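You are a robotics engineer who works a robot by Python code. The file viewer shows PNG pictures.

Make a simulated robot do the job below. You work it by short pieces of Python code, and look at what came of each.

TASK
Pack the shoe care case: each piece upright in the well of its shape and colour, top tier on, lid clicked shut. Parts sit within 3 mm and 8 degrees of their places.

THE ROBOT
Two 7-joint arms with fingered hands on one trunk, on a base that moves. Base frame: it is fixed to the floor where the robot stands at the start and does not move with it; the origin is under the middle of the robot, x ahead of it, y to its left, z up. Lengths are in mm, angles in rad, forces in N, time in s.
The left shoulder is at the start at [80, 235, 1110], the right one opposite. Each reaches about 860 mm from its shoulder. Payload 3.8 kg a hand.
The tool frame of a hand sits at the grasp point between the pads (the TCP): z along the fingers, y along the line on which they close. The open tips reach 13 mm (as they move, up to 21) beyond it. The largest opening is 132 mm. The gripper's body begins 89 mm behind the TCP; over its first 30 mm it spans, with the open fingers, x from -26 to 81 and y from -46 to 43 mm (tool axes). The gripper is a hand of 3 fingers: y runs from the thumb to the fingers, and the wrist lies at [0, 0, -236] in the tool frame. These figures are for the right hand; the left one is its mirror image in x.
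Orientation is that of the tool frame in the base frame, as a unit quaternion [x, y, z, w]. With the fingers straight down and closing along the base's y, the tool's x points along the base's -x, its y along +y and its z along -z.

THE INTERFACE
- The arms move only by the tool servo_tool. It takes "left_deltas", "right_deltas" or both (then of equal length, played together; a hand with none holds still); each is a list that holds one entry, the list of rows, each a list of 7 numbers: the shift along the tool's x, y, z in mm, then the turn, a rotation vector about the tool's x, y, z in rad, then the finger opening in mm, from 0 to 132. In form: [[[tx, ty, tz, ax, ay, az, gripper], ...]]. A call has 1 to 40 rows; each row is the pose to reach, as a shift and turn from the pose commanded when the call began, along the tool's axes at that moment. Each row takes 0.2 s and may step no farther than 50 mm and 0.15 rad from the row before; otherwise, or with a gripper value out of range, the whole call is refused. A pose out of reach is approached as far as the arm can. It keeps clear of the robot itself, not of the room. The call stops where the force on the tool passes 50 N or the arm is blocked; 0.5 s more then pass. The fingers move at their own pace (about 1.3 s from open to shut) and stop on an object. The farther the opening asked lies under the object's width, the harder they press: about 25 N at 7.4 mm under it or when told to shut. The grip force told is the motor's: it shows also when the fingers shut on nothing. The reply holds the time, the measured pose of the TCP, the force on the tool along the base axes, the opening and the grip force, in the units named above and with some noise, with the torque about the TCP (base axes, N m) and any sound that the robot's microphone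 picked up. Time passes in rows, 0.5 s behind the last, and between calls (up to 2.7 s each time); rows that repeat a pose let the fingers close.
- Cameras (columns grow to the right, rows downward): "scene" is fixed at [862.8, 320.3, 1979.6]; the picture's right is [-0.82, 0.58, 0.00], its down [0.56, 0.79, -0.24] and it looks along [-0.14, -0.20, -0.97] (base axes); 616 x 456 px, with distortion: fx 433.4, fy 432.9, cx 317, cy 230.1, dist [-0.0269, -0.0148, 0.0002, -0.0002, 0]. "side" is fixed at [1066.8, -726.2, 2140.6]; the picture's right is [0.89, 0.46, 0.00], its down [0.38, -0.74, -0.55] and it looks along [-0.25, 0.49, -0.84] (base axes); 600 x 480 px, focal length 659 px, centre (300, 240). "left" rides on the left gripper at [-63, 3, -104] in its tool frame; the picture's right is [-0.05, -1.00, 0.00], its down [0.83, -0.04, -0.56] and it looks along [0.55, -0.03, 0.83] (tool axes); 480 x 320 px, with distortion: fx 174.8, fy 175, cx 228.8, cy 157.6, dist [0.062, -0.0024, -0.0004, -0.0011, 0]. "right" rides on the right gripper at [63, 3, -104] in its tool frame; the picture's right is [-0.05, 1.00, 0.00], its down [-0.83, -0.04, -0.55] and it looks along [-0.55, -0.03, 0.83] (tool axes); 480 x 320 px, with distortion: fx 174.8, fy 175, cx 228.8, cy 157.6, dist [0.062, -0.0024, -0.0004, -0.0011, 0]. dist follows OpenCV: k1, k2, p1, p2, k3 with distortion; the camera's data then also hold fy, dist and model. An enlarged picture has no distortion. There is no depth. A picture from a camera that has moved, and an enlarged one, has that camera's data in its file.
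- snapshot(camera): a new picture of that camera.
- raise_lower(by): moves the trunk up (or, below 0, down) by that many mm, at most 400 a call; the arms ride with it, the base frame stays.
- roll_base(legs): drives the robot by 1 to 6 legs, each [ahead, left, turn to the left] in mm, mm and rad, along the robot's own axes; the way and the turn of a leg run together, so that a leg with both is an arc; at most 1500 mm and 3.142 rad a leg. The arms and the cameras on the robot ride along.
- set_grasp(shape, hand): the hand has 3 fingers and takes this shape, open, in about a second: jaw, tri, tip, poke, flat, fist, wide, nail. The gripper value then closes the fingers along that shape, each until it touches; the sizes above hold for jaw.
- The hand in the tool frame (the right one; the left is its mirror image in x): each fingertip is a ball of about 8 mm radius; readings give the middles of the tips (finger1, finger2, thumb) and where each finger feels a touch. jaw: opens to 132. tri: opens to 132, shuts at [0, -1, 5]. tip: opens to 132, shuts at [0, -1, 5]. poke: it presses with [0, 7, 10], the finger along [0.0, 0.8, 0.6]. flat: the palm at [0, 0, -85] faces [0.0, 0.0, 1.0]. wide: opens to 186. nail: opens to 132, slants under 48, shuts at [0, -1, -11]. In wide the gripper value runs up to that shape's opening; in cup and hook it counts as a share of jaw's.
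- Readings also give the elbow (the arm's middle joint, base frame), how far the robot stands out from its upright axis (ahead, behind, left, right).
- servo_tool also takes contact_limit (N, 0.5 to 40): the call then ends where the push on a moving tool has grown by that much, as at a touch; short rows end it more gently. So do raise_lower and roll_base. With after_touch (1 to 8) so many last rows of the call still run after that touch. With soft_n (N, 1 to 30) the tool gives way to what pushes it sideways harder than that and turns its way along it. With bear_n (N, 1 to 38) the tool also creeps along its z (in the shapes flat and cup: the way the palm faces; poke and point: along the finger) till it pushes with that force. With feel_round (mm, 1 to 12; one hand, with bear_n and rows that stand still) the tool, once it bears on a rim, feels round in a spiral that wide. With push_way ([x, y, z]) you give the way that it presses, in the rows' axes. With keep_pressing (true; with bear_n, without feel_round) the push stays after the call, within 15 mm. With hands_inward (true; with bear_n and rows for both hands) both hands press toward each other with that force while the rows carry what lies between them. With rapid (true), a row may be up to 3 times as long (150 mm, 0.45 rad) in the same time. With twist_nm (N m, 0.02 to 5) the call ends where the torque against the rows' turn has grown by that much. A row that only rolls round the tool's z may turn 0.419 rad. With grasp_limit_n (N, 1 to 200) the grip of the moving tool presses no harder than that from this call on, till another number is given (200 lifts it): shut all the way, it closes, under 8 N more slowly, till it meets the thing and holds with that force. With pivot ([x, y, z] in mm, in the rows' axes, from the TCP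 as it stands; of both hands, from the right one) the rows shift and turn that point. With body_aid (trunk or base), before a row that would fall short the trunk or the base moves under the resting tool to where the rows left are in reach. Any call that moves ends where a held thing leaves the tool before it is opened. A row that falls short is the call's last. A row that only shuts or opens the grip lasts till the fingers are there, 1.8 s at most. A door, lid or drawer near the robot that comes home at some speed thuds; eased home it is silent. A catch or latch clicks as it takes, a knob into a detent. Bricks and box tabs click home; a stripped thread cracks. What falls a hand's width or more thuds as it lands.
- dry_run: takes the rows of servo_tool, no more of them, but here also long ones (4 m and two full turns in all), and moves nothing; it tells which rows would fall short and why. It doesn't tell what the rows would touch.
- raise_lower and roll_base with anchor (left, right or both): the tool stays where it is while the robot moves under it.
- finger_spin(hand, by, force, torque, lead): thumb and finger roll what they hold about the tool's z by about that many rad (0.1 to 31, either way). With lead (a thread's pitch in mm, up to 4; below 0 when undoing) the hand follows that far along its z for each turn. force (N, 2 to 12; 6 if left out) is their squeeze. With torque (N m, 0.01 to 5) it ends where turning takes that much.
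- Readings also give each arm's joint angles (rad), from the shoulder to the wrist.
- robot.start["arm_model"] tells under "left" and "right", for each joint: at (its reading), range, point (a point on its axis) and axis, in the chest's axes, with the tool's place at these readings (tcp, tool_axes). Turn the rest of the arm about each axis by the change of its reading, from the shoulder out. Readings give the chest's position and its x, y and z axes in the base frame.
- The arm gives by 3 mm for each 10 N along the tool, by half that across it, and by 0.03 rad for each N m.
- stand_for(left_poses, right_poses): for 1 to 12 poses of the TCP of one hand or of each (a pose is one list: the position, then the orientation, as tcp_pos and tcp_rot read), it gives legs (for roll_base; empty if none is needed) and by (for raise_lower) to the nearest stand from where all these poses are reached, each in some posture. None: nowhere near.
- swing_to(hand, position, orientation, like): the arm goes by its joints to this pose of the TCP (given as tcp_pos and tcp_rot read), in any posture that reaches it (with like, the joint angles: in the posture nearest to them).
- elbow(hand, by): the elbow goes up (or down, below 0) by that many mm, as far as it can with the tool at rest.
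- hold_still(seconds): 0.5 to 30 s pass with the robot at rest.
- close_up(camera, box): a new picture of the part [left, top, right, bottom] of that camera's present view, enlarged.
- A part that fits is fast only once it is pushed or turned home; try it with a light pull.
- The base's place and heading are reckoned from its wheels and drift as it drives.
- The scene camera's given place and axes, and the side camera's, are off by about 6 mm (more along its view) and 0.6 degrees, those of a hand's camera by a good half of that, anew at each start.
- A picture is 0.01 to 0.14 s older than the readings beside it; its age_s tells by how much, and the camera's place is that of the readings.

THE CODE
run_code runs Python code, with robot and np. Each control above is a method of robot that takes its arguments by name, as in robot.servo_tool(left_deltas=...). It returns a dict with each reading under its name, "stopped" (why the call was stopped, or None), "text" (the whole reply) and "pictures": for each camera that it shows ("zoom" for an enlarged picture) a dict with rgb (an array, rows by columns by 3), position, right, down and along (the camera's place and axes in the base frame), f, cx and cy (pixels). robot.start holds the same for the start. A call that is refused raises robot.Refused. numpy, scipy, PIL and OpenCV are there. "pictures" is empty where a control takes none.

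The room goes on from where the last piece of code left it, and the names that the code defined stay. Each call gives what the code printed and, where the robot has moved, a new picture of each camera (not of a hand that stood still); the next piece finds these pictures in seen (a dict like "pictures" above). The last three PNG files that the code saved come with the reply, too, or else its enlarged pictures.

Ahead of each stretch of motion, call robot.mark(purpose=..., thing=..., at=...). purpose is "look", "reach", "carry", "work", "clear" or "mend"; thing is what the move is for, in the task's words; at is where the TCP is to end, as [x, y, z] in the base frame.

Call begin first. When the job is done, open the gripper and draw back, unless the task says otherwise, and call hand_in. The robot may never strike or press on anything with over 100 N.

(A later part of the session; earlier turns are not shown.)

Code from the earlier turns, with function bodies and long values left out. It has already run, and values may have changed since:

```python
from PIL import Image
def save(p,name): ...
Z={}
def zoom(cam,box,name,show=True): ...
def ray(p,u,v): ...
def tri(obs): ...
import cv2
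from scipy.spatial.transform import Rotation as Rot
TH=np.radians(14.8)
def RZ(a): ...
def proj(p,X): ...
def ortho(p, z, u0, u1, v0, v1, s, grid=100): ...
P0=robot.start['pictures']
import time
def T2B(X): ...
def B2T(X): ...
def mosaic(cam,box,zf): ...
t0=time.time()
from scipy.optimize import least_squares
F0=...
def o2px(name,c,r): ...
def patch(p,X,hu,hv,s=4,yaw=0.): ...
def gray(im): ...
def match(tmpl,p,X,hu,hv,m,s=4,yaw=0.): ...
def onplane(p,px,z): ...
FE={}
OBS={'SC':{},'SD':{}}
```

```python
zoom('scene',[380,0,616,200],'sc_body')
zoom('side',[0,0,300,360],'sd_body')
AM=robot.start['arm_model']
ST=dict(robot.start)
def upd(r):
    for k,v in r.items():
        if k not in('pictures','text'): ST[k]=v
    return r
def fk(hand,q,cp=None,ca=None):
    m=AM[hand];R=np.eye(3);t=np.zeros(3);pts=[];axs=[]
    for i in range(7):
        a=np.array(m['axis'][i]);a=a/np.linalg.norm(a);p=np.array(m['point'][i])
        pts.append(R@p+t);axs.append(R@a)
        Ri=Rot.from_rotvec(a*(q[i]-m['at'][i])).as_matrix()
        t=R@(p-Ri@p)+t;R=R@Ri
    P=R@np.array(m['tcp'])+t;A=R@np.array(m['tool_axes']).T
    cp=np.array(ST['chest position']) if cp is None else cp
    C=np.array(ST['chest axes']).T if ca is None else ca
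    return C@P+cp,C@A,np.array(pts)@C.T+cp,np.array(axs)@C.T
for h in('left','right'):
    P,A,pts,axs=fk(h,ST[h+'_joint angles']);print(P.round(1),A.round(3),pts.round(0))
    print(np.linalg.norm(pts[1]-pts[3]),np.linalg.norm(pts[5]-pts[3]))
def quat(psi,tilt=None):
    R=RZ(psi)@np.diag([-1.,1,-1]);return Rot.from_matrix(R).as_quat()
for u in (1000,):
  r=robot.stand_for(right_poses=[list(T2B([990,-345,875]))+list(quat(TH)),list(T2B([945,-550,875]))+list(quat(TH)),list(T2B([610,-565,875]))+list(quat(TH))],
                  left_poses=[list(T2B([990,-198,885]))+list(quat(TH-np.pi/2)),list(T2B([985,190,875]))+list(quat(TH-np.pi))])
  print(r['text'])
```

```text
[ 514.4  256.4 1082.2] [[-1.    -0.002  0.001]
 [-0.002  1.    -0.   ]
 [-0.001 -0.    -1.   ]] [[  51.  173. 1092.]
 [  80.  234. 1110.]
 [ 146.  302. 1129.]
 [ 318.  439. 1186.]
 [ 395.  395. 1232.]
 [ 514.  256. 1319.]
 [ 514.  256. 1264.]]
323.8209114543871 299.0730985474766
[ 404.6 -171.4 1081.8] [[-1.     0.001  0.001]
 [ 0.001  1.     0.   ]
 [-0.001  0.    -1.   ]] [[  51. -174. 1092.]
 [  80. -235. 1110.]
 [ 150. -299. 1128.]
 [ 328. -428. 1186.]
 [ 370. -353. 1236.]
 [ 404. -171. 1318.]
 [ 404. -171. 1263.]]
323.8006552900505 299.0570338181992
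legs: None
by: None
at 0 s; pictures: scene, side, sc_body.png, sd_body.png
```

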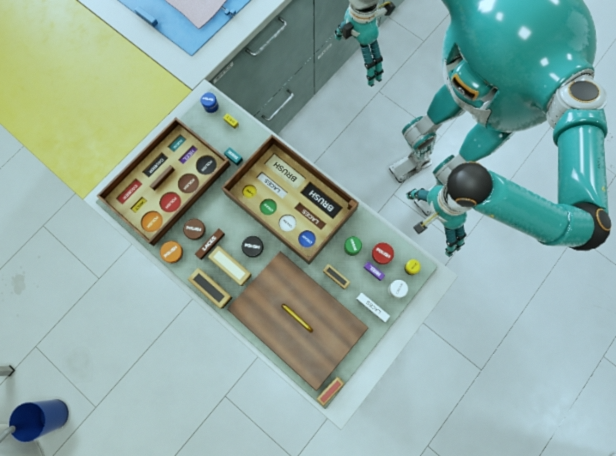

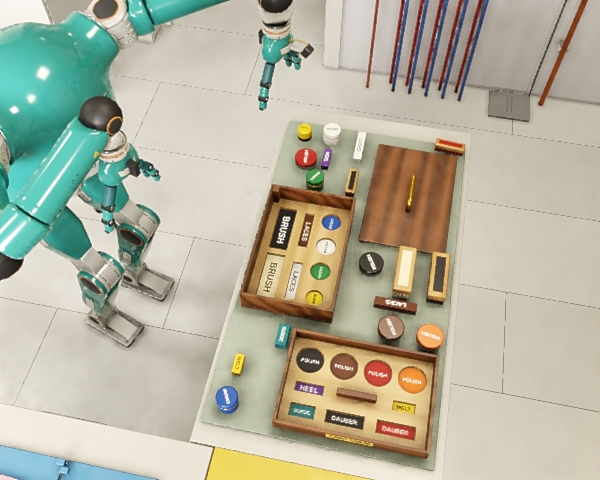

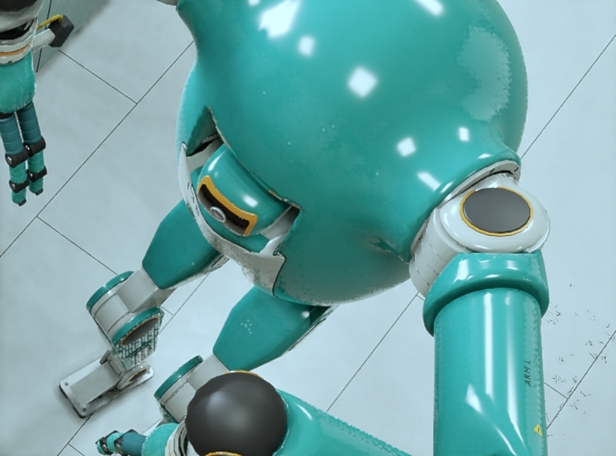

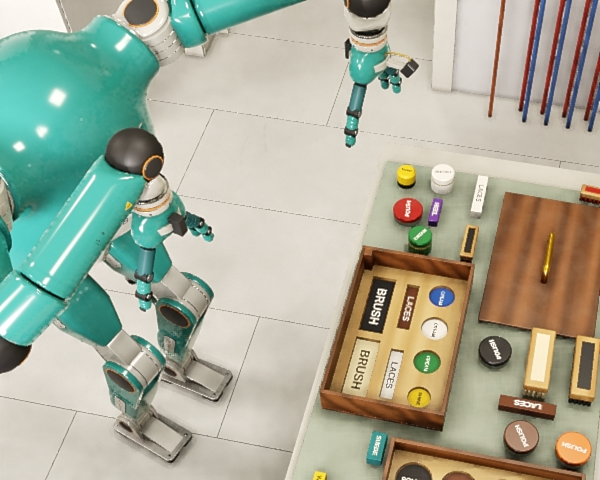

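```python
print('knee',tri([('sc_body',103,297),('sd_feet',192,203)]))
print('toe',tri([('sc_body',58,383),('sd_feet',222,417)]),tri([('sc_body',83,417),('sd_feet',260,368)]))
for z in(800,900,1000,1100): print(z,onplane(Z['sc_body'],(205,238),z).round(0),onplane(Z['sc_body'],(220,208),z).round(0))
def pose(u,v,z,psi): return list(map(float,T2B([u,v,z])))+list(map(float,quat(TH+np.radians(psi))))
def sf(**k):
    r=robot.stand_for(**k);print(r['text'].replace('\n',' | '))
sf(right_poses=[pose(990,-345,875,0)])
sf(right_poses=[pose(990,-345,875,0),pose(945,-550,875,0),pose(610,-565,875,0)])
sf(left_poses=[pose(985,190,875,-180)])
sf(left_poses=[pose(985,190,875,-180),pose(990,-198,885,-90)])
sf(left_poses=[pose(985,190,875,-180)],right_poses=[pose(945,-550,875,0)])
sf(right_poses=[pose(635,82,875,0),pose(893,-443,875,0)])
sf(right_poses=[pose(985,190,875,0)])
```

```text
knee (array([158.4, -93.9, 542.9]), [np.float64(1.1), np.float64(1.1)])
toe (array([  96.2, -146.3,   -9.1]), [np.float64(3.3), np.float64(3.3)]) (array([ 93.2, -53.4, -26.4]), [np.float64(3.8), np.float64(3.8)])
800 [113.  -9. 800.] [ 66. -33. 800.]
900 [176.  19. 900.] [133.  -3. 900.]
1000 [ 240.   47. 1000.] [ 201.   27. 1000.]
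1100 [ 303.   75. 1100.] [ 268.   57. 1100.]
legs: [[300.0, -150.0, 0.0], [0.0, 0.0, 1.047]] | by: 0.0
legs: [[300.0, -150.0, 0.0], [0.0, 0.0, 1.047]] | by: 0.0
legs: [[225.0, 75.0, 0.0], [0.0, 0.0, -0.524]] | by: 0.0
legs: [[225.0, 75.0, 0.0], [0.0, 0.0, -1.047]] | by: 0.0
legs: None | by: None
legs: [[300.0, -150.0, 0.0], [0.0, 0.0, 1.047]] | by: 0.0
legs: [[375.0, 750.0, 0.0]] | by: 0.0
at 0 s; pictures: scene, side
```

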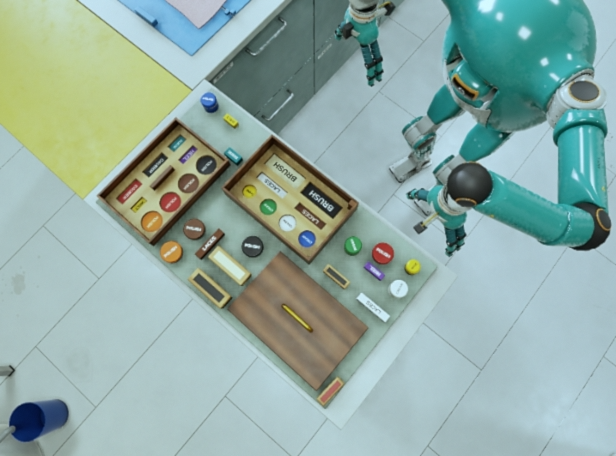

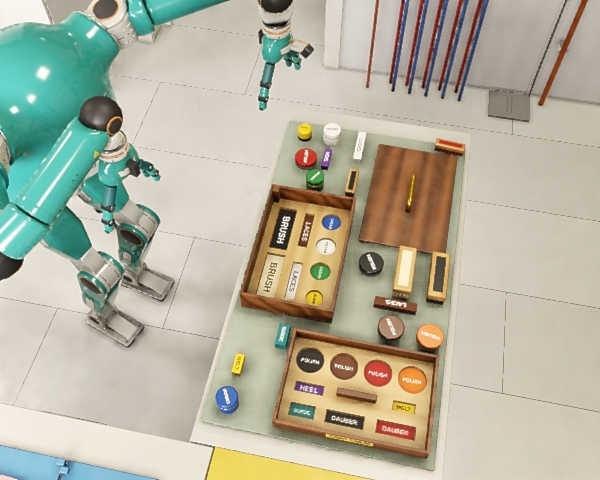

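```python
for i in range(4):
    r=robot.snapshot(camera='right');p=r['pictures']['right'];print(p['position'],p['along'],p['right'],r.get('right_tcp_pos'),r.get('right_tcp_rot'))
print(r['text'])
R0=np.diag([-1.,1,-1])
def rows_from(P0,A0,poses):
    return [list(map(float,np.r_[A0.T@(P-P0),Rot.from_matrix(A0.T@A).as_rotvec(),g])) for P,A,g in poses]
def virt(stand,u,v,z,psi):
    bu,bv,hd=stand
    P=RZ(-np.radians(hd))@np.array([u-bu,v-bv,z]);return P,RZ(np.radians(psi-hd))@R0,60
def dry(hand,stand,pts):
    P0=np.array(ST[hand+'_tcp_pos']);A0=Rot.from_quat(ST[hand+'_tcp_rot']).as_matrix()
    r=robot.dry_run(**{hand+'_deltas':[rows_from(P0,A0,[virt(stand,*p) for p in pts])]})
    return r
S=(325,-90,10)
r=dry('right',S,[(917,-198,980,90),(917,-198,880,90),(917,-198,980,90),(625,-266,980,90),(625,-266,885,90)])
print(r['text']);print([k for k in r])
```

```text
[ 342.2 -167.8 1187.7] [ 0.5539 -0.0287 -0.8321] [0.0532 0.9986 0.001 ] None None
[ 342.2 -167.8 1187.7] [ 0.5539 -0.0287 -0.8321] [0.0532 0.9986 0.001 ] None None
[ 342.2 -167.8 1187.7] [ 0.5539 -0.0287 -0.8321] [0.0532 0.9986 0.001 ] None None
[ 342.2 -167.8 1187.7] [ 0.5539 -0.0287 -0.8321] [0.0532 0.9986 0.001 ] None None
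taken
right hand would fall short: row 4, 5 (row 4: joint 4 at its end (1 is at the shoulder); short by 35.0 mm and 0.0 rad; the last pose is in reach with the trunk moved by 50.0 mm; with body_aid the robot looks for a place from which the rows are in reach)
right fingertips at the last pose, as now bent (base frame): [[189.0, -225.0, 880.0], [193.0, -201.0, 880.0], [338.0, -240.0, 881.0]]
['stopped', 'text', 'right hand would fall short', 'right fingertips at the last pose, as now bent (base frame)', 'pictures']
at 0 s; pictures: scene, side
```

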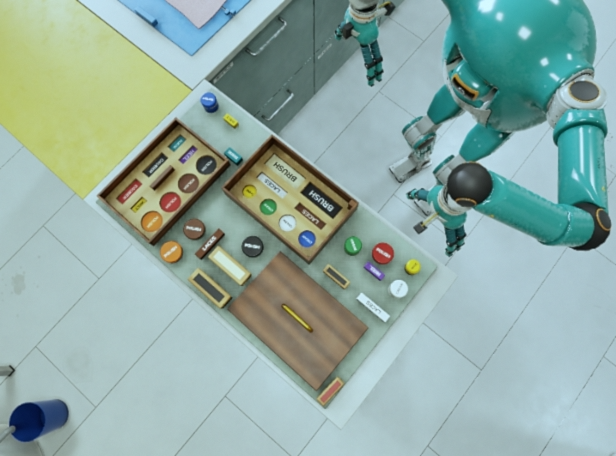

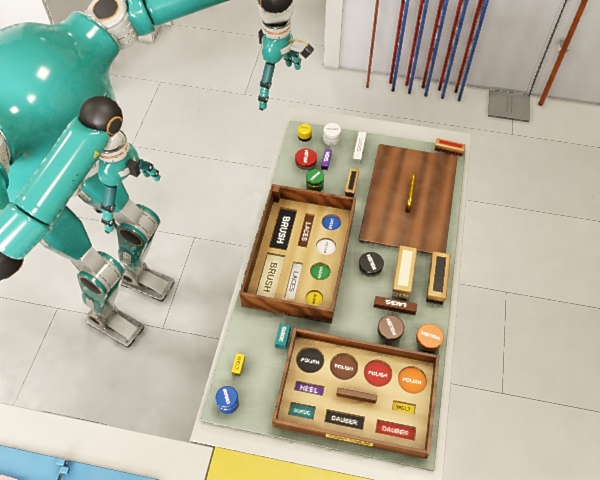

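```python
print(P0['right']['position'],P0['right']['along'])
def dry0(hand,pts):
    P_=np.array(ST[hand+'_tcp_pos']);A0=Rot.from_quat(ST[hand+'_tcp_rot']).as_matrix()
    r=robot.dry_run(**{hand+'_deltas':[rows_from(P_,A0,[(np.array(p[:3],float),RZ(np.radians(p[3]))@R0,60) for p in pts])]})
    return r['text'].split('\n')[0]
t0=time.time()
for ang in(-60,-30,0,30,60,75):
    a=np.radians(ang);pt=lambda d,z:(80+d*np.cos(a),-235+d*np.sin(a),z,0)
    ds=[420,560,580,590,600,610,620,630]
    print(ang,'far',dry0('right',[pt(420,980)]+[pt(d,880) for d in ds])[:150])
    ds=[420,340,320,300,280,260,240,220]
    print(ang,'near',dry0('right',[pt(420,980)]+[pt(d,880) for d in ds])[:150])
print(time.time()-t0)
```

```text
[ 342.2 -167.8 1187.7] [ 0.5539 -0.0287 -0.8321]
-60 far right hand would fall short: row 9 (row 9: the arm is stretched; short by 6.0 mm and 0.0 rad; no clear posture reaches the last pose from here; it doe
-60 near right hand would fall short: row 8, 9 (row 8: joint 2, 4 at its end (1 is at the shoulder); short by 19.0 mm and 0.0 rad; the last pose is in reach wi
-30 far right hand would fall short: row 9 (row 9: the arm is stretched; short by 6.0 mm and 0.0 rad; the last pose is in reach with the trunk moved by -50.0 
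-30 near right hand would fall short: row 9 (row 9: joint 2, 4 at its end (1 is at the shoulder); short by 15.0 mm and 0.0 rad; another posture of the arm reac
0 far right hand would fall short: row 9 (row 9: the arm is stretched; short by 7.0 mm and 0.0 rad; the last pose is in reach with the trunk moved by -50.0 
0 near right hand would fall short: row 9 (row 9: joint 4, 6 at its end (1 is at the shoulder); short by 19.0 mm and 0.0 rad; another posture of the arm reac
30 far right hand would fall short: row 9 (row 9: the arm is stretched; short by 7.0 mm and 0.0 rad; the last pose is in reach with the trunk moved by -50.0 
30 near right hand would fall short: row 8, 9 (row 8: joint 4 at its end (1 is at the shoulder); short by 7.0 mm and 0.0 rad; the last pose is in reach with t
60 far right hand would fall short: row 9 (row 9: joint 2 at its end (1 is at the shoulder); short by 7.0 mm and 0.0 rad; the last pose is in reach with the 
60 near right hand would fall short: row 3, 4, 5, 6, 7, 8, 9 (row 3: the arm would meet the robot's body; short by 6.0 mm and 0.0 rad; the last pose is in rea
75 far right hand would fall short: row 1, 2, 3, 4, 5, 6, 7, 8, 9 (row 1: the arm would meet the other arm; short by 12.0 mm and 0.0 rad; no clear posture re
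75 near right hand would fall short: row 1, 2, 3, 4, 5, 6, 7, 8, 9 (row 1: the arm would meet the other arm; short by 12.0 mm and 0.0 rad; no clear posture re
8.349042415618896
at 0 s; pictures: scene, side
```

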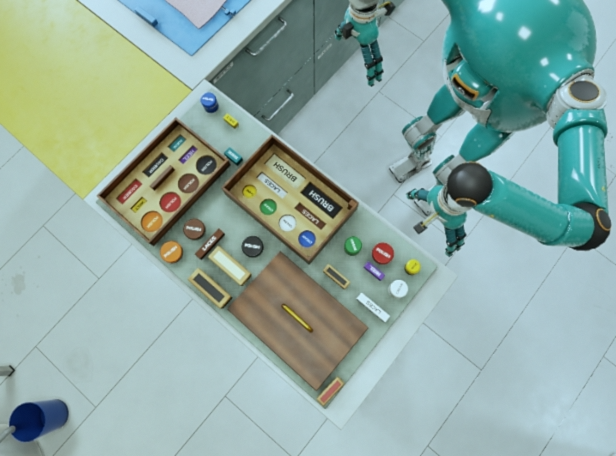

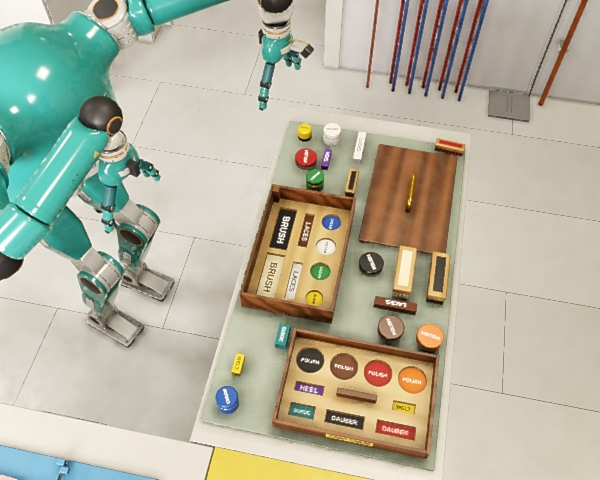

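```python
names=['dauber_r','dauber_k','heel','polish_r','polish_k','polish_b','polish_o','suede','welt','cream_b','cream_w','cream_g','shine','laces_w','laces_b','brush_k','brush_c']
JOB={n:(B2T(FE[n]['X'])[:2],B2T(FE['w_'+n]['X'])[:2]) for n in names}
JOB['tier']=(np.array([858,-503.]),np.array([680,-197.]));JOB['lid']=(np.array([906,19.]),np.array([680,-197.]))
def marg(st,hand,p):
    x,y=(RZ(-np.radians(st[2]))[:2,:2]@(p-np.array(st[:2])))
    if hand=='left': y=-y
    d=np.hypot(x-80,y+235);a=np.degrees(np.arctan2(y+235,x-80))
    m=min(d-255,620-d,(62-a)*5,(a+80)*5)
    if y>-150: m=min(m,x-265)
    return m
def maxu(hd):
    c,s=np.cos(np.radians(hd)),abs(np.sin(np.radians(hd)))
    return 556-20-max(175*c+150*s,150*c+130*s)
res=[]
for hd in range(-45,61,5):
  for bv in range(-350,200,10):
    for bu in range(int(maxu(hd)),220,-10):
        st=(bu,bv,hd)
        m={n:{h:min(marg(st,h,a),marg(st,h,b)) for h in('left','right')} for n,(a,b) in JOB.items()}
        res.append((st,m))
def best(m,n): return max(m[n].values())
rs=sorted(res,key=lambda r:-min(best(r[1],n) for n in JOB if n!='dauber_r'))
for st,m in rs[:4]:
    print(st,{n:(max(m[n],key=m[n].get)[0],int(best(m,n))) for n in JOB})
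M=np.array([[best(m,n) for n in JOB] for st,m in res])
cand=np.where(M[:,0]>25)[0];out=[]
for i in cand:
    s=np.maximum(M,M[i]).min(1);j=s.argmax();out.append((s[j],i,j))
out.sort(reverse=True)
for s,i,j in out[:3]:
    print(round(s),res[i][0],res[j][0],{n:(int(M[i,k]),int(M[j,k])) for k,n in enumerate(JOB)})
```

```text
(267, -130, 10) {'dauber_r': ('r', -184), 'dauber_k': ('r', 89), 'heel': ('r', 80), 'polish_r': ('r', 60), 'polish_k': ('r', 123), 'polish_b': ('r', 100), 'polish_o': ('r', 17), 'suede': ('r', 49), 'welt': ('r', 6), 'cream_b': ('r', 55), 'cream_w': ('l', 94), 'cream_g': ('r', 102), 'shine': ('r', 30), 'laces_w': ('l', 32), 'laces_b': ('r', 94), 'brush_k': ('r', -2), 'brush_c': ('r', -2), 'tier': ('r', 74), 'lid': ('l', 11)}
(238, -90, 15) {'dauber_r': ('r', -159), 'dauber_k': ('r', 87), 'heel': ('r', 122), 'polish_r': ('r', 82), 'polish_k': ('r', 142), 'polish_b': ('r', 88), 'polish_o': ('r', 5), 'suede': ('r', 72), 'welt': ('r', 5), 'cream_b': ('r', 79), 'cream_w': ('r', 61), 'cream_g': ('r', 107), 'shine': ('r', 72), 'laces_w': ('r', 31), 'laces_b': ('r', 88), 'brush_k': ('r', -3), 'brush_c': ('r', -3), 'tier': ('r', 64), 'lid': ('r', 3)}
(288, -130, 5) {'dauber_r': ('r', -189), 'dauber_k': ('r', 83), 'heel': ('r', 51), 'polish_r': ('r', 31), 'polish_k': ('r', 119), 'polish_b': ('r', 102), 'polish_o': ('r', 19), 'suede': ('r', 46), 'welt': ('r', 0), 'cream_b': ('r', 48), 'cream_w': ('l', 88), 'cream_g': ('l', 76), 'shine': ('l', 18), 'laces_w': ('l', 41), 'laces_b': ('r', 94), 'brush_k': ('r', -3), 'brush_c': ('r', 0), 'tier': ('r', 77), 'lid': ('l', 53)}
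(257, -80, 10) {'dauber_r': ('r', -159), 'dauber_k': ('r', 88), 'heel': ('r', 101), 'polish_r': ('r', 81), 'polish_k': ('r', 142), 'polish_b': ('r', 89), 'polish_o': ('r', 6), 'suede': ('r', 71), 'welt': ('r', 6), 'cream_b': ('r', 99), 'cream_w': ('l', 72), 'cream_g': ('r', 106), 'shine': ('r', 47), 'laces_w': ('r', 31), 'laces_b': ('r', 88), 'brush_k': ('r', -2), 'brush_c': ('r', -4), 'tier': ('r', 64), 'lid': ('r', 3)}
4 (306, -300, -35) (308, -170, 5) {'dauber_r': (28, -203), 'dauber_k': (47, 67), 'heel': (-45, 32), 'polish_r': (-81, 11), 'polish_k': (82, 92), 'polish_b': (174, 118), 'polish_o': (78, 36), 'suede': (52, 22), 'welt': (51, -35), 'cream_b': (-21, 6), 'cream_w': (-79, 78), 'cream_g': (-21, 55), 'shine': (-129, 9), 'laces_w': (-48, 49), 'laces_b': (-80, 107), 'brush_k': (-134, 3), 'brush_c': (-90, 7), 'tier': (-53, 82), 'lid': (-75, 78)}
at 0 s; pictures: none, as the robot has not moved
```

```python
sts=[(bu,bv,hd) for hd in range(-45,61,5) for bv in range(-380,220,15) for bu in range(int(maxu(hd)),200,-15)]
NJ=list(JOB)
MP=np.array([[[[marg(st,h,JOB[n][e]) for e in(0,1)] for h in('left','right')] for n in NJ] for st in sts])
print(MP.shape)
own=MP.min(3).max(2)
out=[]
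okA=np.where(MP[:,0,:,0].max(1)>25)[0]
for i in okA:
    m=np.maximum(own,own[i]); m[:,-2:]=own[:,-2:]
    tr=np.minimum(MP[i,:,:,0][None],MP[:,:,:,1])  # j,n,h
    bestv=np.full(len(sts),-999.)
    for h in(0,1):
        m2=m.copy();m2[:,0]=np.maximum(m2[:,0],tr[:,0,h])
        k=m2[:,:-2].argmin(1);ar=np.arange(len(sts))
        m2[ar,k]=np.maximum(m2[ar,k],tr[ar,k,1-h])
        bestv=np.maximum(bestv,m2.min(1))
    j=bestv.argmax();out.append((bestv[j],i,j))
out.sort(reverse=True)
for s,i,j in out[:40:4]:
    print(round(s),sts[i],sts[j])
for s,i,j in out[:1]:
    for k,n in enumerate(NJ): print(n,MP[i,k].round().tolist(),MP[j,k].round().tolist())
```

```text
(7480, 19, 2, 2)
28 (306, -305, -35) (273, -170, 5)
20 (275, 205, 20) (245, -110, 20)
20 (290, 175, 20) (245, -110, 20)
20 (283, 205, 15) (245, -110, 20)
20 (298, 190, 15) (245, -110, 20)
20 (313, 175, 15) (245, -110, 20)
20 (322, 205, 10) (245, -110, 20)
20 (322, 175, 10) (245, -110, 20)
20 (348, 190, 5) (245, -110, 20)
20 (361, 175, 0) (245, -110, 20)
dauber_r [[28.0, 32.0], [-428.0, -87.0]] [[-43.0, -253.0], [-228.0, 29.0]]
dauber_k [[44.0, 102.0], [-156.0, 13.0]] [[176.0, -186.0], [44.0, 125.0]]
heel [[-48.0, 176.0], [-183.0, 92.0]] [[99.0, -99.0], [38.0, 150.0]]
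polish_r [[-84.0, 139.0], [-217.0, -44.0]] [[48.0, -141.0], [28.0, 98.0]]
polish_k [[82.0, 122.0], [-80.0, 80.0]] [[48.0, -45.0], [108.0, 128.0]]
polish_b [[181.0, 171.0], [-80.0, 25.0]] [[-85.0, -91.0], [84.0, 168.0]]
polish_o [[104.0, 82.0], [-158.0, -114.0]] [[-156.0, -194.0], [2.0, 28.0]]
suede [[48.0, 152.0], [48.0, 98.0]] [[18.0, -135.0], [58.0, 160.0]]
welt [[87.0, 54.0], [87.0, -99.0]] [[-32.0, -227.0], [-3.0, 29.0]]
cream_b [[106.0, -20.0], [118.0, -75.0]] [[-73.0, 172.0], [34.0, 135.0]]
cream_w [[-81.0, -28.0], [-226.0, -52.0]] [[112.0, 133.0], [-27.0, 170.0]]
cream_g [[-18.0, -17.0], [-146.0, -26.0]] [[90.0, 99.0], [66.0, 141.0]]
shine [[-131.0, 12.0], [-280.0, 4.0]] [[43.0, 71.0], [2.0, 118.0]]
laces_w [[-27.0, -51.0], [-248.0, -25.0]] [[180.0, 64.0], [-49.0, 78.0]]
laces_b [[165.0, -80.0], [-100.0, -81.0]] [[-55.0, 135.0], [73.0, 129.0]]
brush_k [[133.0, -134.0], [-210.0, -101.0]] [[-92.0, 89.0], [-29.0, 89.0]]
brush_c [[157.0, -94.0], [-142.0, -42.0]] [[-24.0, 40.0], [41.0, 29.0]]
tier [[128.0, -77.0], [-3.0, -55.0]] [[-158.0, 97.0], [124.0, 111.0]]
lid [[105.0, -77.0], [-254.0, -55.0]] [[44.0, 97.0], [-56.0, 111.0]]
at 0 s; pictures: none, as the robot has not moved
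```

```python
def tryjob(hand,S,n,p0,p1,zc=960):
    a,b=JOB[n]
    r=dry(hand,S,[(*a,zc,p0),(*a,878,p0),(*a,zc,p0),(*((a+b)/2+[40,0]),zc,(p0+p1)/2),(*b,zc,p1),(*b,880,p1)])
    print(n,p0,p1,r['text'].split('\n')[0][:230])
S=(303,-40,40)
for n,p0,p1 in[('dauber_r',0,0),('dauber_k',90,0),('heel',90,0),('polish_r',45,45),('suede',90,0),('suede',-90,0),('welt',90,0),('welt',-90,0),('polish_o',0,0),('shine',0,0),('cream_b',0,0)]:
    tryjob('right',S,n,p0,p1)
```

```text
dauber_r 0 0 every row is in reach
dauber_k 90 0 right hand would fall short: row 5, 6 (row 5: joint 2 at its end (1 is at the shoulder); short by 223.0 mm and 0.593 rad; another posture of the arm reaches the last pose; with body_aid the robot looks for a place from which the r
heel 90 0 right hand would fall short: row 5, 6 (row 5: joint 2 at its end (1 is at the shoulder); short by 261.0 mm and 0.698 rad; another posture of the arm reaches the last pose; with body_aid the robot looks for a place from which the r
polish_r 45 45 every row is in reach
suede 90 0 right hand would fall short: row 1, 2, 3, 4, 5, 6 (row 1: joint 2, 4 at its end (1 is at the shoulder); short by 266.0 mm and 0.454 rad; another posture of the arm reaches the last pose; with body_aid the robot looks for a place f
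suede -90 0 right hand would fall short: row 1, 2, 3, 4, 5, 6 (row 1: joint 2, 4 at its end (1 is at the shoulder); short by 255.0 mm and 1.134 rad; another posture of the arm reaches the last pose; with body_aid the robot looks for a place f
welt 90 0 right hand would fall short: row 1, 2, 3, 4, 5, 6 (row 1: joint 2, 4 at its end (1 is at the shoulder); short by 381.0 mm and 0.541 rad; another posture of the arm reaches the last pose; with body_aid the robot looks for a place f
welt -90 0 right hand would fall short: row 1, 2, 3, 4, 5, 6 (row 1: joint 2, 4 at its end (1 is at the shoulder); short by 381.0 mm and 1.431 rad; another posture of the arm reaches the last pose; with body_aid the robot looks for a place f
polish_o 0 0 every row is in reach
shine 0 0 right hand would fall short: row 5, 6 (row 5: joint 2, 4 at its end (1 is at the shoulder); short by 202.0 mm and 0.0 rad; another posture of the arm reaches the last pose; with body_aid the robot looks for a place from which the 
cream_b 0 0 right hand would fall short: row 1, 2, 3, 4, 5, 6 (row 1: joint 2, 4 at its end (1 is at the shoulder); short by 448.0 mm and 0.471 rad; another posture of the arm reaches the last pose; with body_aid the robot looks for a place f
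at 0 s; pictures: scene, side
```

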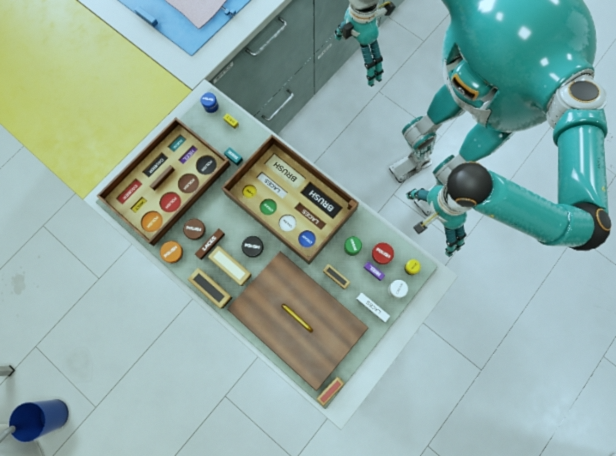

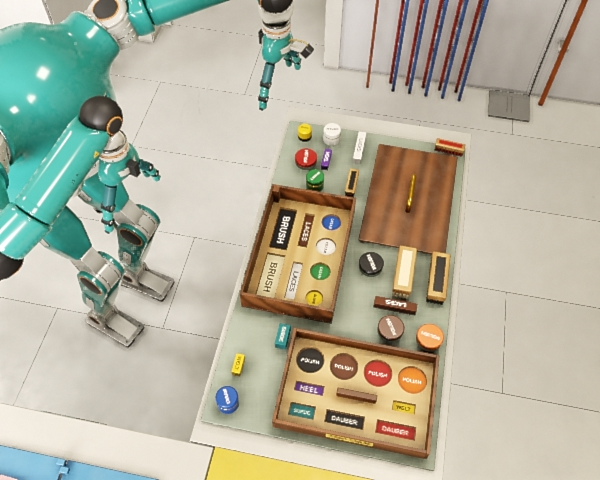

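```python
def shoulder(S,hand): return np.array(S[:2])+RZ(np.radians(S[2]))[:2,:2]@np.array([80,235 if hand=='left' else -235.])
def arc(S,hand,a,b,p0,p1,z,n=5):
    c=shoulder(S,hand);h=np.radians(S[2])
    da,db=np.array(a)-c,np.array(b)-c
    w=lambda d:(np.arctan2(d[1],d[0])-h+np.pi)%(2*np.pi)-np.pi
    aa,ab=w(da),w(db);ra,rb=np.linalg.norm(da),np.linalg.norm(db)
    return [(*(c+(ra+(rb-ra)*t)*np.array([np.cos(h+aa+(ab-aa)*t),np.sin(h+aa+(ab-aa)*t)])),z,p0+(p1-p0)*t) for t in np.linspace(0,1,n+1)[1:]]
def tryjob(hand,S,n,p0,p1,zc=950):
    a,b=JOB[n]
    s=np.array(S[:2])+RZ(np.radians(S[2]))[:2,:2]@np.array(ST[hand+'_tcp_pos'][:2])
    pts=arc(S,hand,s,a,S[2],p0,zc)+[(*a,878,p0),(*a,zc,p0)]+arc(S,hand,a,b,p0,p1,zc)+[(*b,880,p1)]
    r=dry(hand,S,pts)
    print(n,p0,p1,r['text'].split('\n')[0][:170])
S=(303,-40,40)
for n,p0,p1 in[('dauber_r',0,0),('dauber_k',90,0),('heel',90,0),('polish_r',45,45),('suede',90,0),('suede',-90,0),('welt',90,0),('welt',-90,0),('polish_o',0,0),('shine',0,0),('cream_b',0,0)]:
    tryjob('right',S,n,p0,p1)
```

```text
dauber_r 0 0 every row is in reach
dauber_k 90 0 every row is in reach
heel 90 0 right hand would fall short: row 11, 12, 13 (row 11: joint 2 at its end (1 is at the shoulder); short by 13.0 mm and 0.017 rad; another posture of the arm reaches the las
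polish_r 45 45 every row is in reach
suede 90 0 right hand would fall short: row 4, 5, 6, 7, 8, 9, 10, 11, 12, 13 (row 4: joint 2 at its end (1 is at the shoulder); short by 70.0 mm and 0.105 rad; another posture of th
suede -90 0 right hand would fall short: row 4, 5, 6, 7, 8, 9, 10, 11, 12, 13 (row 4: joint 2 at its end (1 is at the shoulder); short by 68.0 mm and 0.279 rad; another posture of th
welt 90 0 right hand would fall short: row 3, 4, 5, 6, 7, 8, 9, 10, 11, 12 (row 3: joint 2 at its end (1 is at the shoulder); short by 5.0 mm and 0.0 rad; another posture of the ar
welt -90 0 right hand would fall short: row 3, 4, 5, 6, 7, 8, 9, 10, 11, 12 (row 3: joint 2 at its end (1 is at the shoulder); short by 6.0 mm and 0.017 rad; another posture of the 
polish_o 0 0 every row is in reach
shine 0 0 right hand would fall short: row 12, 13 (row 12: joint 2 at its end (1 is at the shoulder); short by 70.0 mm and 0.0 rad; another posture of the arm reaches the last pose
cream_b 0 0 right hand would fall short: row 4, 5, 6, 7, 8, 9, 10 (row 4: joint 2 at its end (1 is at the shoulder); short by 154.0 mm and 0.122 rad; another posture of the arm reach
at 0 s; pictures: scene, side
```

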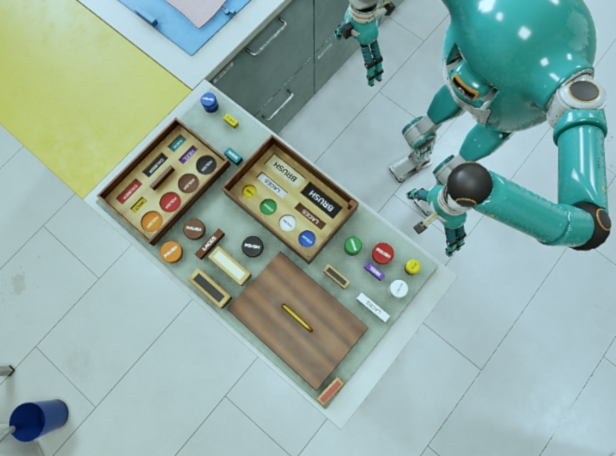

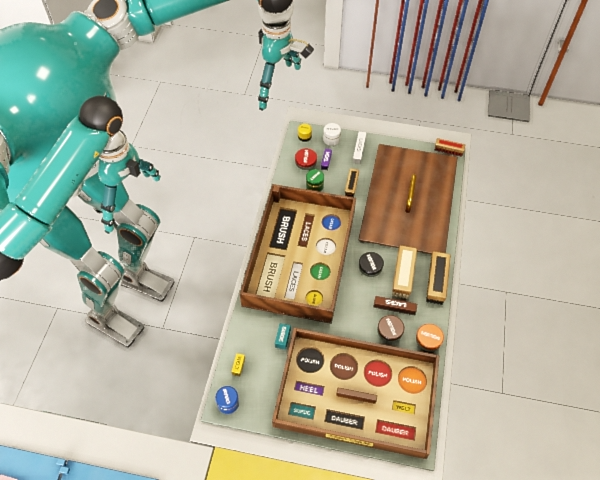

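```python
from scipy.sparse import lil_matrix
CAL={'scene':np.zeros(6),'side':np.zeros(6),'right':np.zeros(6),'left':np.zeros(6)}
STAND={0:np.zeros(3)}   # true = RZ(a)@(reported-piv)+piv+t
PIV={0:np.zeros(3)}
PN={}                    # per picture noise
Z['SC']['stand']=0;Z['SD']['stand']=0
def campose(p,cal,stand,pn,piv):
    Rc=np.array([p['right'],p['down'],p['along']],float).T
    U,_,Vt=np.linalg.svd(Rc);Rc=U@Vt
    C=np.asarray(p['position'],float)+Rc@cal[:3];Rc=Rc@Rot.from_rotvec(cal[3:]/1000).as_matrix()
    if p['cam'] in('left','right'):
        C=C+pn[:3];Rc=Rot.from_rotvec(pn[3:]/1000).as_matrix()@Rc
        Rz=RZ(stand[2]/1000);C=Rz@(C-piv)+piv+[stand[0],stand[1],0];Rc=Rz@Rc
    return C,Rc
def cor(name):
    p=Z[name];C,Rc=campose(p,CAL[p['cam']],STAND[p['stand']],PN.get(name,np.zeros(6)),PIV[p['stand']])
    q=dict(p);q.update(position=C,right=Rc[:,0],down=Rc[:,1],along=Rc[:,2]);return q
GROUPS=[['w_cream_b','w_cream_w','w_cream_g','w_shine','w_laces_b','w_laces_w','w_brush_k','w_brush_c'],
 ['w_polish_o','w_polish_r','w_polish_b','w_polish_k','w_welt','w_heel','w_dauber_r','w_dauber_k','w_suede'],
 ['polish_o','polish_r','polish_b','polish_k'],['cream_b','cream_w','cream_g'],['brush_k','brush_c'],['dauber_r','dauber_k'],['laces_w','laces_b']]
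SIGP=np.array([.6,.6,.6,1.2,1.2,1.2])
def BA(verbose=True):
    pics=[n for n in OBS if len(OBS[n])>0];feats=sorted({k for n in pics for k in OBS[n]})
    idx={};x0=[]
    def add(key,v): idx[key]=np.arange(len(x0),len(x0)+len(v));x0.extend(v)
    for c in CAL: add(('c',c),CAL[c])
    for s in STAND: add(('s',s),STAND[s])
    for n in pics:
        if Z[n]['cam'] in('left','right'): add(('n',n),PN.get(n,np.zeros(6)))
    for k in feats: add(('f',k),FE[k]['X'])
    blocks=[]
    for c in CAL:
        sg=np.array([5,5,7,7,7,7.]) if c in('scene','side') else np.array([2.5,2.5,2.5,4,4,4.])
        blocks.append((idx['c',c],lambda v,sg=sg:v/sg))
    for s in STAND:
        sg=np.array([.01,.01,.01]) if s==0 else np.array([15,15,20.])
        blocks.append((idx['s',s],lambda v,sg=sg:v/sg))
    for g in GROUPS:
        g=[k for k in g if k in feats]
        if len(g)>1: blocks.append((np.array([idx['f',k][2] for k in g]),lambda v:(v-v.mean())/.08))
    ob={}
    for n in pics:
        p=Z[n];ks=list(OBS[n]);px=np.array([OBS[n][k] for k in ks]);hand=p['cam'] in('left','right')
        ii=np.r_[idx['c',p['cam']],idx['s',p['stand']],idx['n',n] if hand else idx['c',p['cam']],np.concatenate([idx['f',k] for k in ks])]
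        def fn(v,p=p,px=px,hand=hand):
            C,Rc=campose(p,v[:6],v[6:9],v[9:15],PIV[p['stand']]);Y=(v[15:].reshape(-1,3)-C)@Rc
            e=(Y[:,:2]/Y[:,2:]-(px-[p['cx'],p['cy']])/p['f'])*Y[:,2:]
            d=np.linalg.norm(Y,axis=1,keepdims=True)
            return (e/((0.08+0.0004*d)*d/Y[:,2:] if hand else 0.12)).ravel()
        blocks.append((ii,fn));ob[n]=(ii,fn,ks)
        if hand: blocks.append((idx['n',n],lambda v:v/SIGP))
    x=np.array(x0,float)
    for it in range(7):
        H=np.zeros((len(x),len(x)));g=np.zeros(len(x))
        for ii,fn in blocks:
            v=x[ii];r=fn(v);J=np.zeros((len(r),len(v)))
            if len(v)>15 and len(r)==2*(len(v)-15)//3:
                for j in range(15):
                    w=v.copy();w[j]+=1e-3;J[:,j]=(fn(w)-r)/1e-3
                for j in range(3):
                    w=v.copy();w[15+j::3]+=1e-3;d=(fn(w)-r)/1e-3
                    J[np.arange(len(r)),15+3*(np.arange(len(r))//2)+j]=d
                wt=1/np.sqrt(1+(r/2.5)**2) if it>1 else np.ones(len(r))
            else:
                for j in range(len(v)):
                    w=v.copy();w[j]+=1e-3;J[:,j]=(fn(w)-r)/1e-3
                wt=np.ones(len(r))
            J*=wt[:,None];np.add.at(H,(ii[:,None],ii[None]),J.T@J);np.add.at(g,ii,J.T@(r*wt))
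        x-=np.linalg.solve(H+1e-6*np.eye(len(x)),g)
    cov=np.sqrt(np.diag(np.linalg.inv(H+1e-6*np.eye(len(x)))))
    for key,ii in idx.items():
        if key[0]=='c': CAL[key[1]]=x[ii]
        if key[0]=='s': STAND[key[1]]=x[ii]
        if key[0]=='n': PN[key[1]]=x[ii]
        if key[0]=='f': FE[key[1]]['X']=x[ii]
    if verbose:
        for c in CAL: print(c,CAL[c].round(1),'+-',cov[idx['c',c]].round(1))
        for s in STAND: print('stand',s,STAND[s].round(1),'+-',cov[idx['s',s]].round(1))
        for n,(ii,fn,ks) in list(ob.items())[-verbose:] if verbose>1 else ob.items():
            r=fn(x[ii]).reshape(-1,2);e=np.linalg.norm(r,axis=1)
            print(n,len(ks),'rms',np.sqrt((e**2).mean()).round(2),[(ks[i],round(e[i],1)) for i in np.where(e>4)[0]],PN.get(n,np.zeros(0)).round(1))
BA()
for k in FE: print(k,B2T(FE[k]['X']).round(1))
```

```text
scene [-0.7  0.5 -0.2  1.6 -0.2 -6.5] +- [4.6 4.6 4.7 0.9 1.3 3.9]
side [-0.8 -0.3  0.4 -1.1  4.5  2.5] +- [4.2 4.6 5.8 0.5 2.2 3.4]
right [0. 0. 0. 0. 0. 0.] +- [2.5 2.5 2.5 4.  4.  4. ]
left [0. 0. 0. 0. 0. 0.] +- [2.5 2.5 2.5 4.  4.  4. ]
stand 0 [0. 0. 0.] +- [0. 0. 0.]
SC 34 rms 0.26 [] []
SD 34 rms 0.27 [] []
dauber_r [986.9 191.8 883.3]
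laces_w [763.6 147.2 877.9]
dauber_k [764.   27.2 883.3]
cream_w [689.2 166.8 899. ]
heel [688.7  91.8 876. ]
cream_g [675.5   8.9 898.9]
polish_r [638.7  79.8 879.9]
shine [619.3 160.1 894. ]
brush_k [ 994.7 -198.5  893.7]
brush_c [ 919.9 -199.   893.7]
laces_b [ 911.  -282.   877.9]
polish_k [ 844.6 -191.   879.9]
polish_o [ 992.2 -342.6  879.9]
polish_b [ 909.2 -339.9  879.9]
suede [ 689.4 -404.1  879.8]
welt [ 614.  -484.7  875.9]
cream_b [ 613.3 -565.2  899. ]
w_cream_b [736.2 -96.5 863.7]
w_cream_w [ 736.1 -164.5  863.7]
w_cream_g [ 736.  -232.9  863.7]
w_shine [ 736.4 -300.9  863.7]
w_laces_b [ 682.5 -130.6  863.7]
w_laces_w [ 682.9 -267.   863.7]
w_brush_k [ 629.2 -136.5  863.7]
w_brush_c [ 629.4 -267.4  863.7]
w_polish_o [ 966.9 -443.4  863.8]
w_polish_r [ 896.8 -443.9  863.8]
w_polish_b [ 826.6 -444.   863.8]
w_polish_k [ 756.4 -444.5  863.8]
w_welt [ 957.8 -504.1  863.8]
w_heel [ 766.9 -504.5  863.8]
w_dauber_r [ 947.4 -551.9  863.8]
w_dauber_k [ 847.  -552.1  863.8]
w_suede [ 762.2 -552.8  863.8]
at 0 s; pictures: none, as the robot has not moved
```

```python
from scipy.ndimage import map_coordinates,gaussian_filter1d
def outline(kind,g,n=48):
    # g: u,v,z,yaw(rad),a,b (half sizes along u,v); returns table-frame points, normals
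    if kind=='c':
        t=np.linspace(0,2*np.pi,n,endpoint=False);N=np.c_[np.cos(t),np.sin(t),0*t];return np.array(g[:3])+N*g[4],N
    P=[];N=[];t=np.linspace(-.8,.8,n//4)
    for s in(1,-1):
        P+=[[s*g[4],x*g[5],0] for x in t];N+=[[s,0,0]]*len(t)
        P+=[[x*g[4],s*g[5],0] for x in t];N+=[[0,s,0]]*len(t)
    R=RZ(g[3]);return np.array(P)@R.T+g[:3],np.array(N,float)@R.T
def edges(p,P,N,w,mode='first',thr=.35):
    ts=np.arange(w,-w,-.1);X=T2B(P[:,None]+N[:,None]*ts[None,:,None]);q=proj(p,X)
    prof=np.stack([map_coordinates(p['rgb'][...,c],[q[...,1],q[...,0]],order=1,output=float) for c in range(3)],-1)
    G=np.linalg.norm(gaussian_filter1d(prof,2.5,axis=1,order=1),axis=2);out=[]
    for i in range(len(P)):
        g=G[i];pk=[j for j in range(2,len(g)-2) if g[j]>=g[j-1] and g[j]>g[j+1] and g[j]>max(thr*g.max(),1.0)]
        if not pk: continue
        j={'first':pk[0],'last':pk[-1],'max':max(pk,key=lambda j:g[j])}[mode]
        out.append((i,q[i,j]))
    return out
def fitshape(kind,g,views,free,w=3,mode='first',n=48,thr=.35,mask=None):
    g=np.array(g,float);ps=[cor(v) if isinstance(v,str) else v for v in views]
    for it,ww in enumerate((w,min(w,2),min(w,1.5))):
        P,N=outline(kind,g,n);I=[];O=[];D=[]
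        for p in ps:
            for i,q in edges(p,P,N,ww,mode,thr):
                if mask is not None and not mask(p,P[i],N[i]): continue
                o,d=ray(p,*q);I.append(i);O.append(B2T(o));D.append(B2T(d))
        I=np.array(I);O=np.array(O);D=np.array(D)
        def f(x):
            h=g.copy();h[free]=x;P,N=outline(kind,h,n);X=O+D*((h[2]-O[:,2])/D[:,2])[:,None]
            return ((X-P[I])*N[I]).sum(1)
        r=least_squares(f,g[free],loss='cauchy',f_scale=.25);g[free]=r.x
    return g,float(np.median(abs(r.fun))),len(I)
SZ=dict(cream=('c',23,23),shine=('c',19,19),polish=('c',29,29),laces=('r',11.5,47),brush=('r',21,58.5),welt=('r',22,10.5),heel=('r',29,10.5),dauber=('r',38,13.5),suede=('r',25,13.5))
WELL={}
for n in names:
    kind,a,b=SZ[n.split('_')[0]];X=B2T(FE['w_'+n]['X'])
    g,e,m=fitshape(kind,[X[0],X[1],872,0,a,b],['SC','SD'],[0,1,2,4] if kind=='c' else [0,1,2,3,4,5])
    WELL[n]=g;print(n,g[:3].round(1),np.degrees(g[3]).round(2),(2*g[4:]).round(1),round(e,2),m,'off',(g[:2]-X[:2]).round(1))
ims=[]
for v in('SC','SD'):
    row=[patch(cor(v),FE[n]['X'],32,32,4) for n in('polish_k','cream_w','shine','heel','suede','welt')]
    ims.append(np.hstack(row))
Image.fromarray(np.vstack(ims)).save('a.png')
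```

```text
dauber_r [ 947.7 -551.7  870.2] 0.2 [77.1 26.8] 0.01 96 off [0.2 0.2]
dauber_k [ 847.4 -552.1  870.2] 0.27 [77.  26.8] 0.02 96 off [ 0.5 -0. ]
heel [ 767.1 -504.4  870.2] 0.23 [58.9 20.8] 0.0 96 off [0.1 0.1]
polish_r [ 897.2 -443.7  870.2] 0.0 [58.7 58. ] 0.01 96 off [0.4 0.3]
polish_k [ 756.8 -444.2  870.2] 0.0 [58.7 58. ] 0.01 96 off [0.4 0.3]
polish_b [ 827.  -443.9  870.1] 0.0 [58.7 58. ] 0.09 96 off [0.4 0.1]
polish_o [ 967.4 -443.4  870.2] 0.0 [58.8 58. ] 0.03 96 off [0.4 0. ]
suede [ 762.2 -552.5  870.1] 0.19 [50.9 26.8] 0.01 96 off [0.  0.3]
welt [ 957.5 -503.6  870.2] 0.25 [44.9 20.8] 0.0 96 off [-0.3  0.5]
cream_b [736.2 -96.4 870.3] 0.0 [46.4 46. ] 0.02 96 off [0.  0.1]
cream_w [ 736.3 -164.6  870.1] 0.0 [46.5 46. ] 0.1 96 off [ 0.2 -0.1]
cream_g [ 736.4 -232.9  870.4] 0.0 [46.4 46. ] 0.01 96 off [0.4 0.1]
shine [ 736.5 -301.   870.2] 0.0 [38.4 38. ] 0.1 96 off [ 0.1 -0.1]
laces_w [ 683.3 -267.   870.2] 0.07 [22.7 94.8] 0.01 96 off [0.5 0. ]
laces_b [ 683.1 -130.6  870.3] 0.04 [22.5 94.7] 0.02 96 off [ 0.6 -0.1]
brush_k [ 629.9 -136.8  870.4] 0.08 [ 42.5 116.7] 0.08 96 off [ 0.8 -0.3]
brush_c [ 630.1 -267.3  869.8] 0.08 [ 42.8 117.4] 0.18 96 off [0.6 0.1]
at 0 s; pictures: a.png
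```

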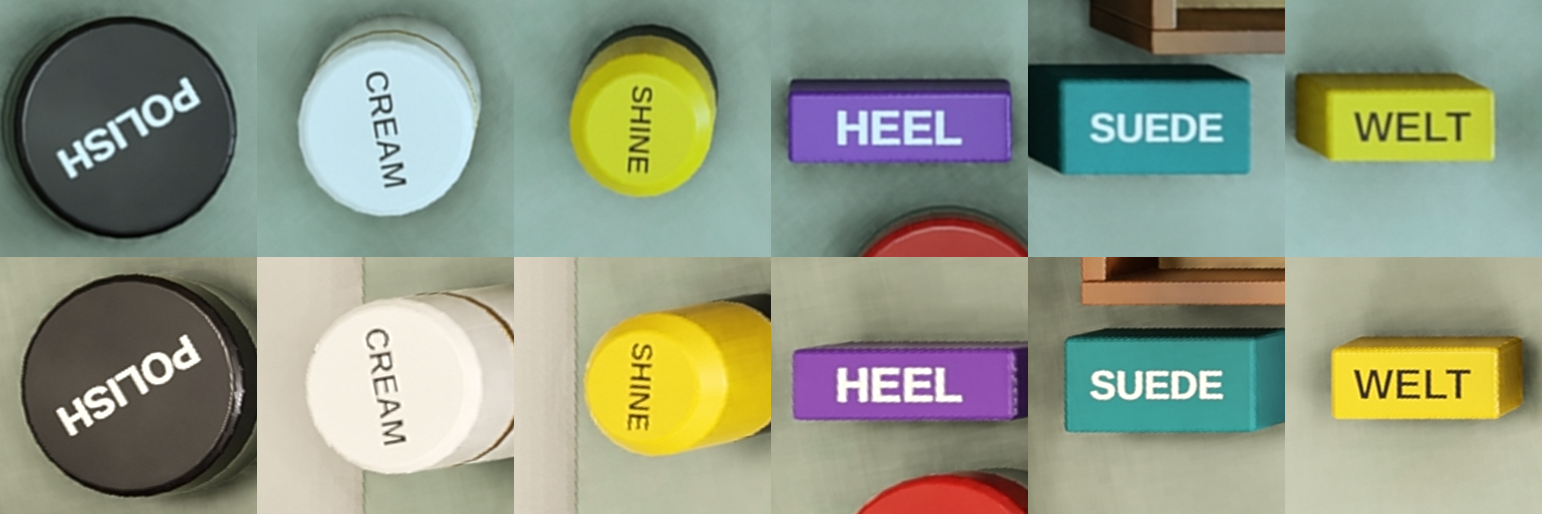

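```python
def away(p,P,N,lim=0.15):
    d=B2T(p['position'])-P;d[2]=0;return N@d/np.linalg.norm(d)<lim
PS=dict(cream=('c',22,22),shine=('c',18,18),polish=('c',28,28),laces=('r',46,10),brush=('r',57,20),welt=('r',21,9),heel=('r',28,9),dauber=('r',37,12),suede=('r',24,12))
ALU=dict(dauber_r=True,laces_b=True)
PIECE={}
for n in names:
    kind,a,b=PS[n.split('_')[0]];X=B2T(FE[n]['X'])
    if kind=='r' and n not in ALU: a,b=b,a
    yaw=-0.07 if n=='dauber_r' else 0
    if kind=='c':
        g,e,m=fitshape(kind,[X[0],X[1],X[2]-2,0,a,b],['SC','SD'],[0,1,2,4],mask=away,thr=.3)
    elif n[:5] in('brush','daube'):
        s=(0.78,0.55) if a>b else (0.55,0.78)
        g,e,m=fitshape(kind,[X[0],X[1],X[2],yaw,a*s[0],b*s[1]],['SC','SD'],[0,1,2,3,4,5],mode='max')
    else:
        g,e,m=fitshape(kind,[X[0],X[1],X[2]-.5,yaw,a,b],['SC','SD'],[0,1,3,4,5],mask=lambda p,P,N:away(p,P,N,0.0),mode='max')
    PIECE[n]=g;print(n,g[:3].round(1),np.degrees(g[3]).round(2),(2*g[4:]).round(1),round(e,2),m,'off',(g[:3]-X).round(1))
BOX={}
for n,g0 in dict(case=[683.5,-198.7,915,0,100.5,150.5],tier=[862,-496,898,0.004,150.5,100.5],lid=[908,18,868,-0.02,100,150]).items():
    g,e,m=fitshape('r',g0,['SC','SD'],[0,1,2,3,4,5],w=5,mode='max',mask=lambda p,P,N:away(p,P,N,0.0),n=80)
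    BOX[n]=g;print(n,g[:3].round(1),np.degrees(g[3]).round(2),(2*g[4:]).round(1),round(e,2),m)
    if n!='lid':
        g0=g.copy();g0[4:]-=6
        g,e,m=fitshape('r',g0,['SC','SD'],[0,1,2,3,4,5],w=3,mode='max',n=80)
        BOX[n+'_in']=g;print(n,'in',g[:3].round(1),np.degrees(g[3]).round(2),(2*g[4:]).round(1),round(e,2),m)
ims=[np.hstack([patch(cor(v),T2B([862,-498,898]),55,30,5) for v in('SC','SD')]),]
Image.fromarray(ims[0]).save('a.png')
Image.fromarray(np.vstack([patch(cor(v),T2B([909,19,895]),20,80,5) for v in('SC','SD')])).save('b.png')
```

```text
dauber_r [987.3 193.2 883.5] -4.96 [59.3 13.2] 0.09 96 off [0.4 1.4 0.2]
dauber_k [764.1  26.9 883.3] 0.09 [13. 59.] 0.09 96 off [ 0.1 -0.2  0. ]
heel [635.8 112.  875.5] 1.18 [-88.3  98.3] 0.24 29 off [-52.9  20.2  -0.5]
polish_r [638.7  79.9 877.9] 0.0 [55.7 56. ] 0.09 54 off [ 0.   0.1 -2. ]
polish_k [ 844.6 -190.8  878. ] 0.0 [55.7 56. ] 0.09 54 off [ 0.   0.2 -1.9]
polish_b [ 909.2 -339.8  878. ] 0.0 [55.8 56. ] 0.01 54 off [ 0.   0.1 -1.9]
polish_o [ 992.  -342.8  877.9] 0.0 [55.9 56. ] 0.02 54 off [-0.1 -0.2 -2.1]
suede [ 375.6 -403.4  879.3] 0.18 [-604.1  146.7] 0.0 24 off [-313.7    0.7   -0.5]
welt [ 538.1 -484.8  875.4] 0.1 [-135.2   41.1] 0.11 30 off [-75.9  -0.1  -0.5]
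cream_b [ 614.5 -564.9  896.3] 0.0 [43.9 44. ] 0.09 54 off [ 1.2  0.3 -2.6]
cream_w [688.7 166.8 896.5] 0.0 [43.9 44. ] 0.09 55 off [-0.5  0.1 -2.5]
cream_g [675.9   8.8 896.4] 0.0 [43.8 44. ] 0.12 55 off [ 0.4 -0.2 -2.5]
shine [618.8 160.7 889.6] 0.0 [35.6 36. ] 0.09 53 off [-0.5  0.6 -4.3]
laces_w [1082.4 2321.8  877.4] 0.41 [   17.1 -4254.5] 0.05 5 off [ 3.1880e+02  2.1746e+03 -5.0000e-01]
laces_b [ 911.5 -282.   877.4] -0.33 [91.9 18.9] 0.01 60 off [ 0.5 -0.1 -0.5]
brush_k [ 995.  -198.4  893.6] 0.09 [21.9 91.2] 0.01 96 off [ 0.3  0.2 -0.1]
brush_c [ 919.7 -198.7  893.9] 0.12 [21.6 91.1] 0.0 96 off [-0.2  0.3  0.1]
case [2305.2  -94.6  913. ] 0.07 [  3443.8 -17281.8] 0.01 40
case in [2305.2  -94.6  913. ] -0.24 [  3431.8 -17293.8] 0.0 1
tier [ 862.4 -496.6  901.4] 0.25 [300.1 192. ] 0.1 120
tier in [ 862.3 -496.6  899.5] 0.28 [289.5 183.2] 0.1 141
lid [907.9  18.  870. ] -0.74 [200.  298.7] 0.08 140
at 0 s; pictures: a.png, b.png
```

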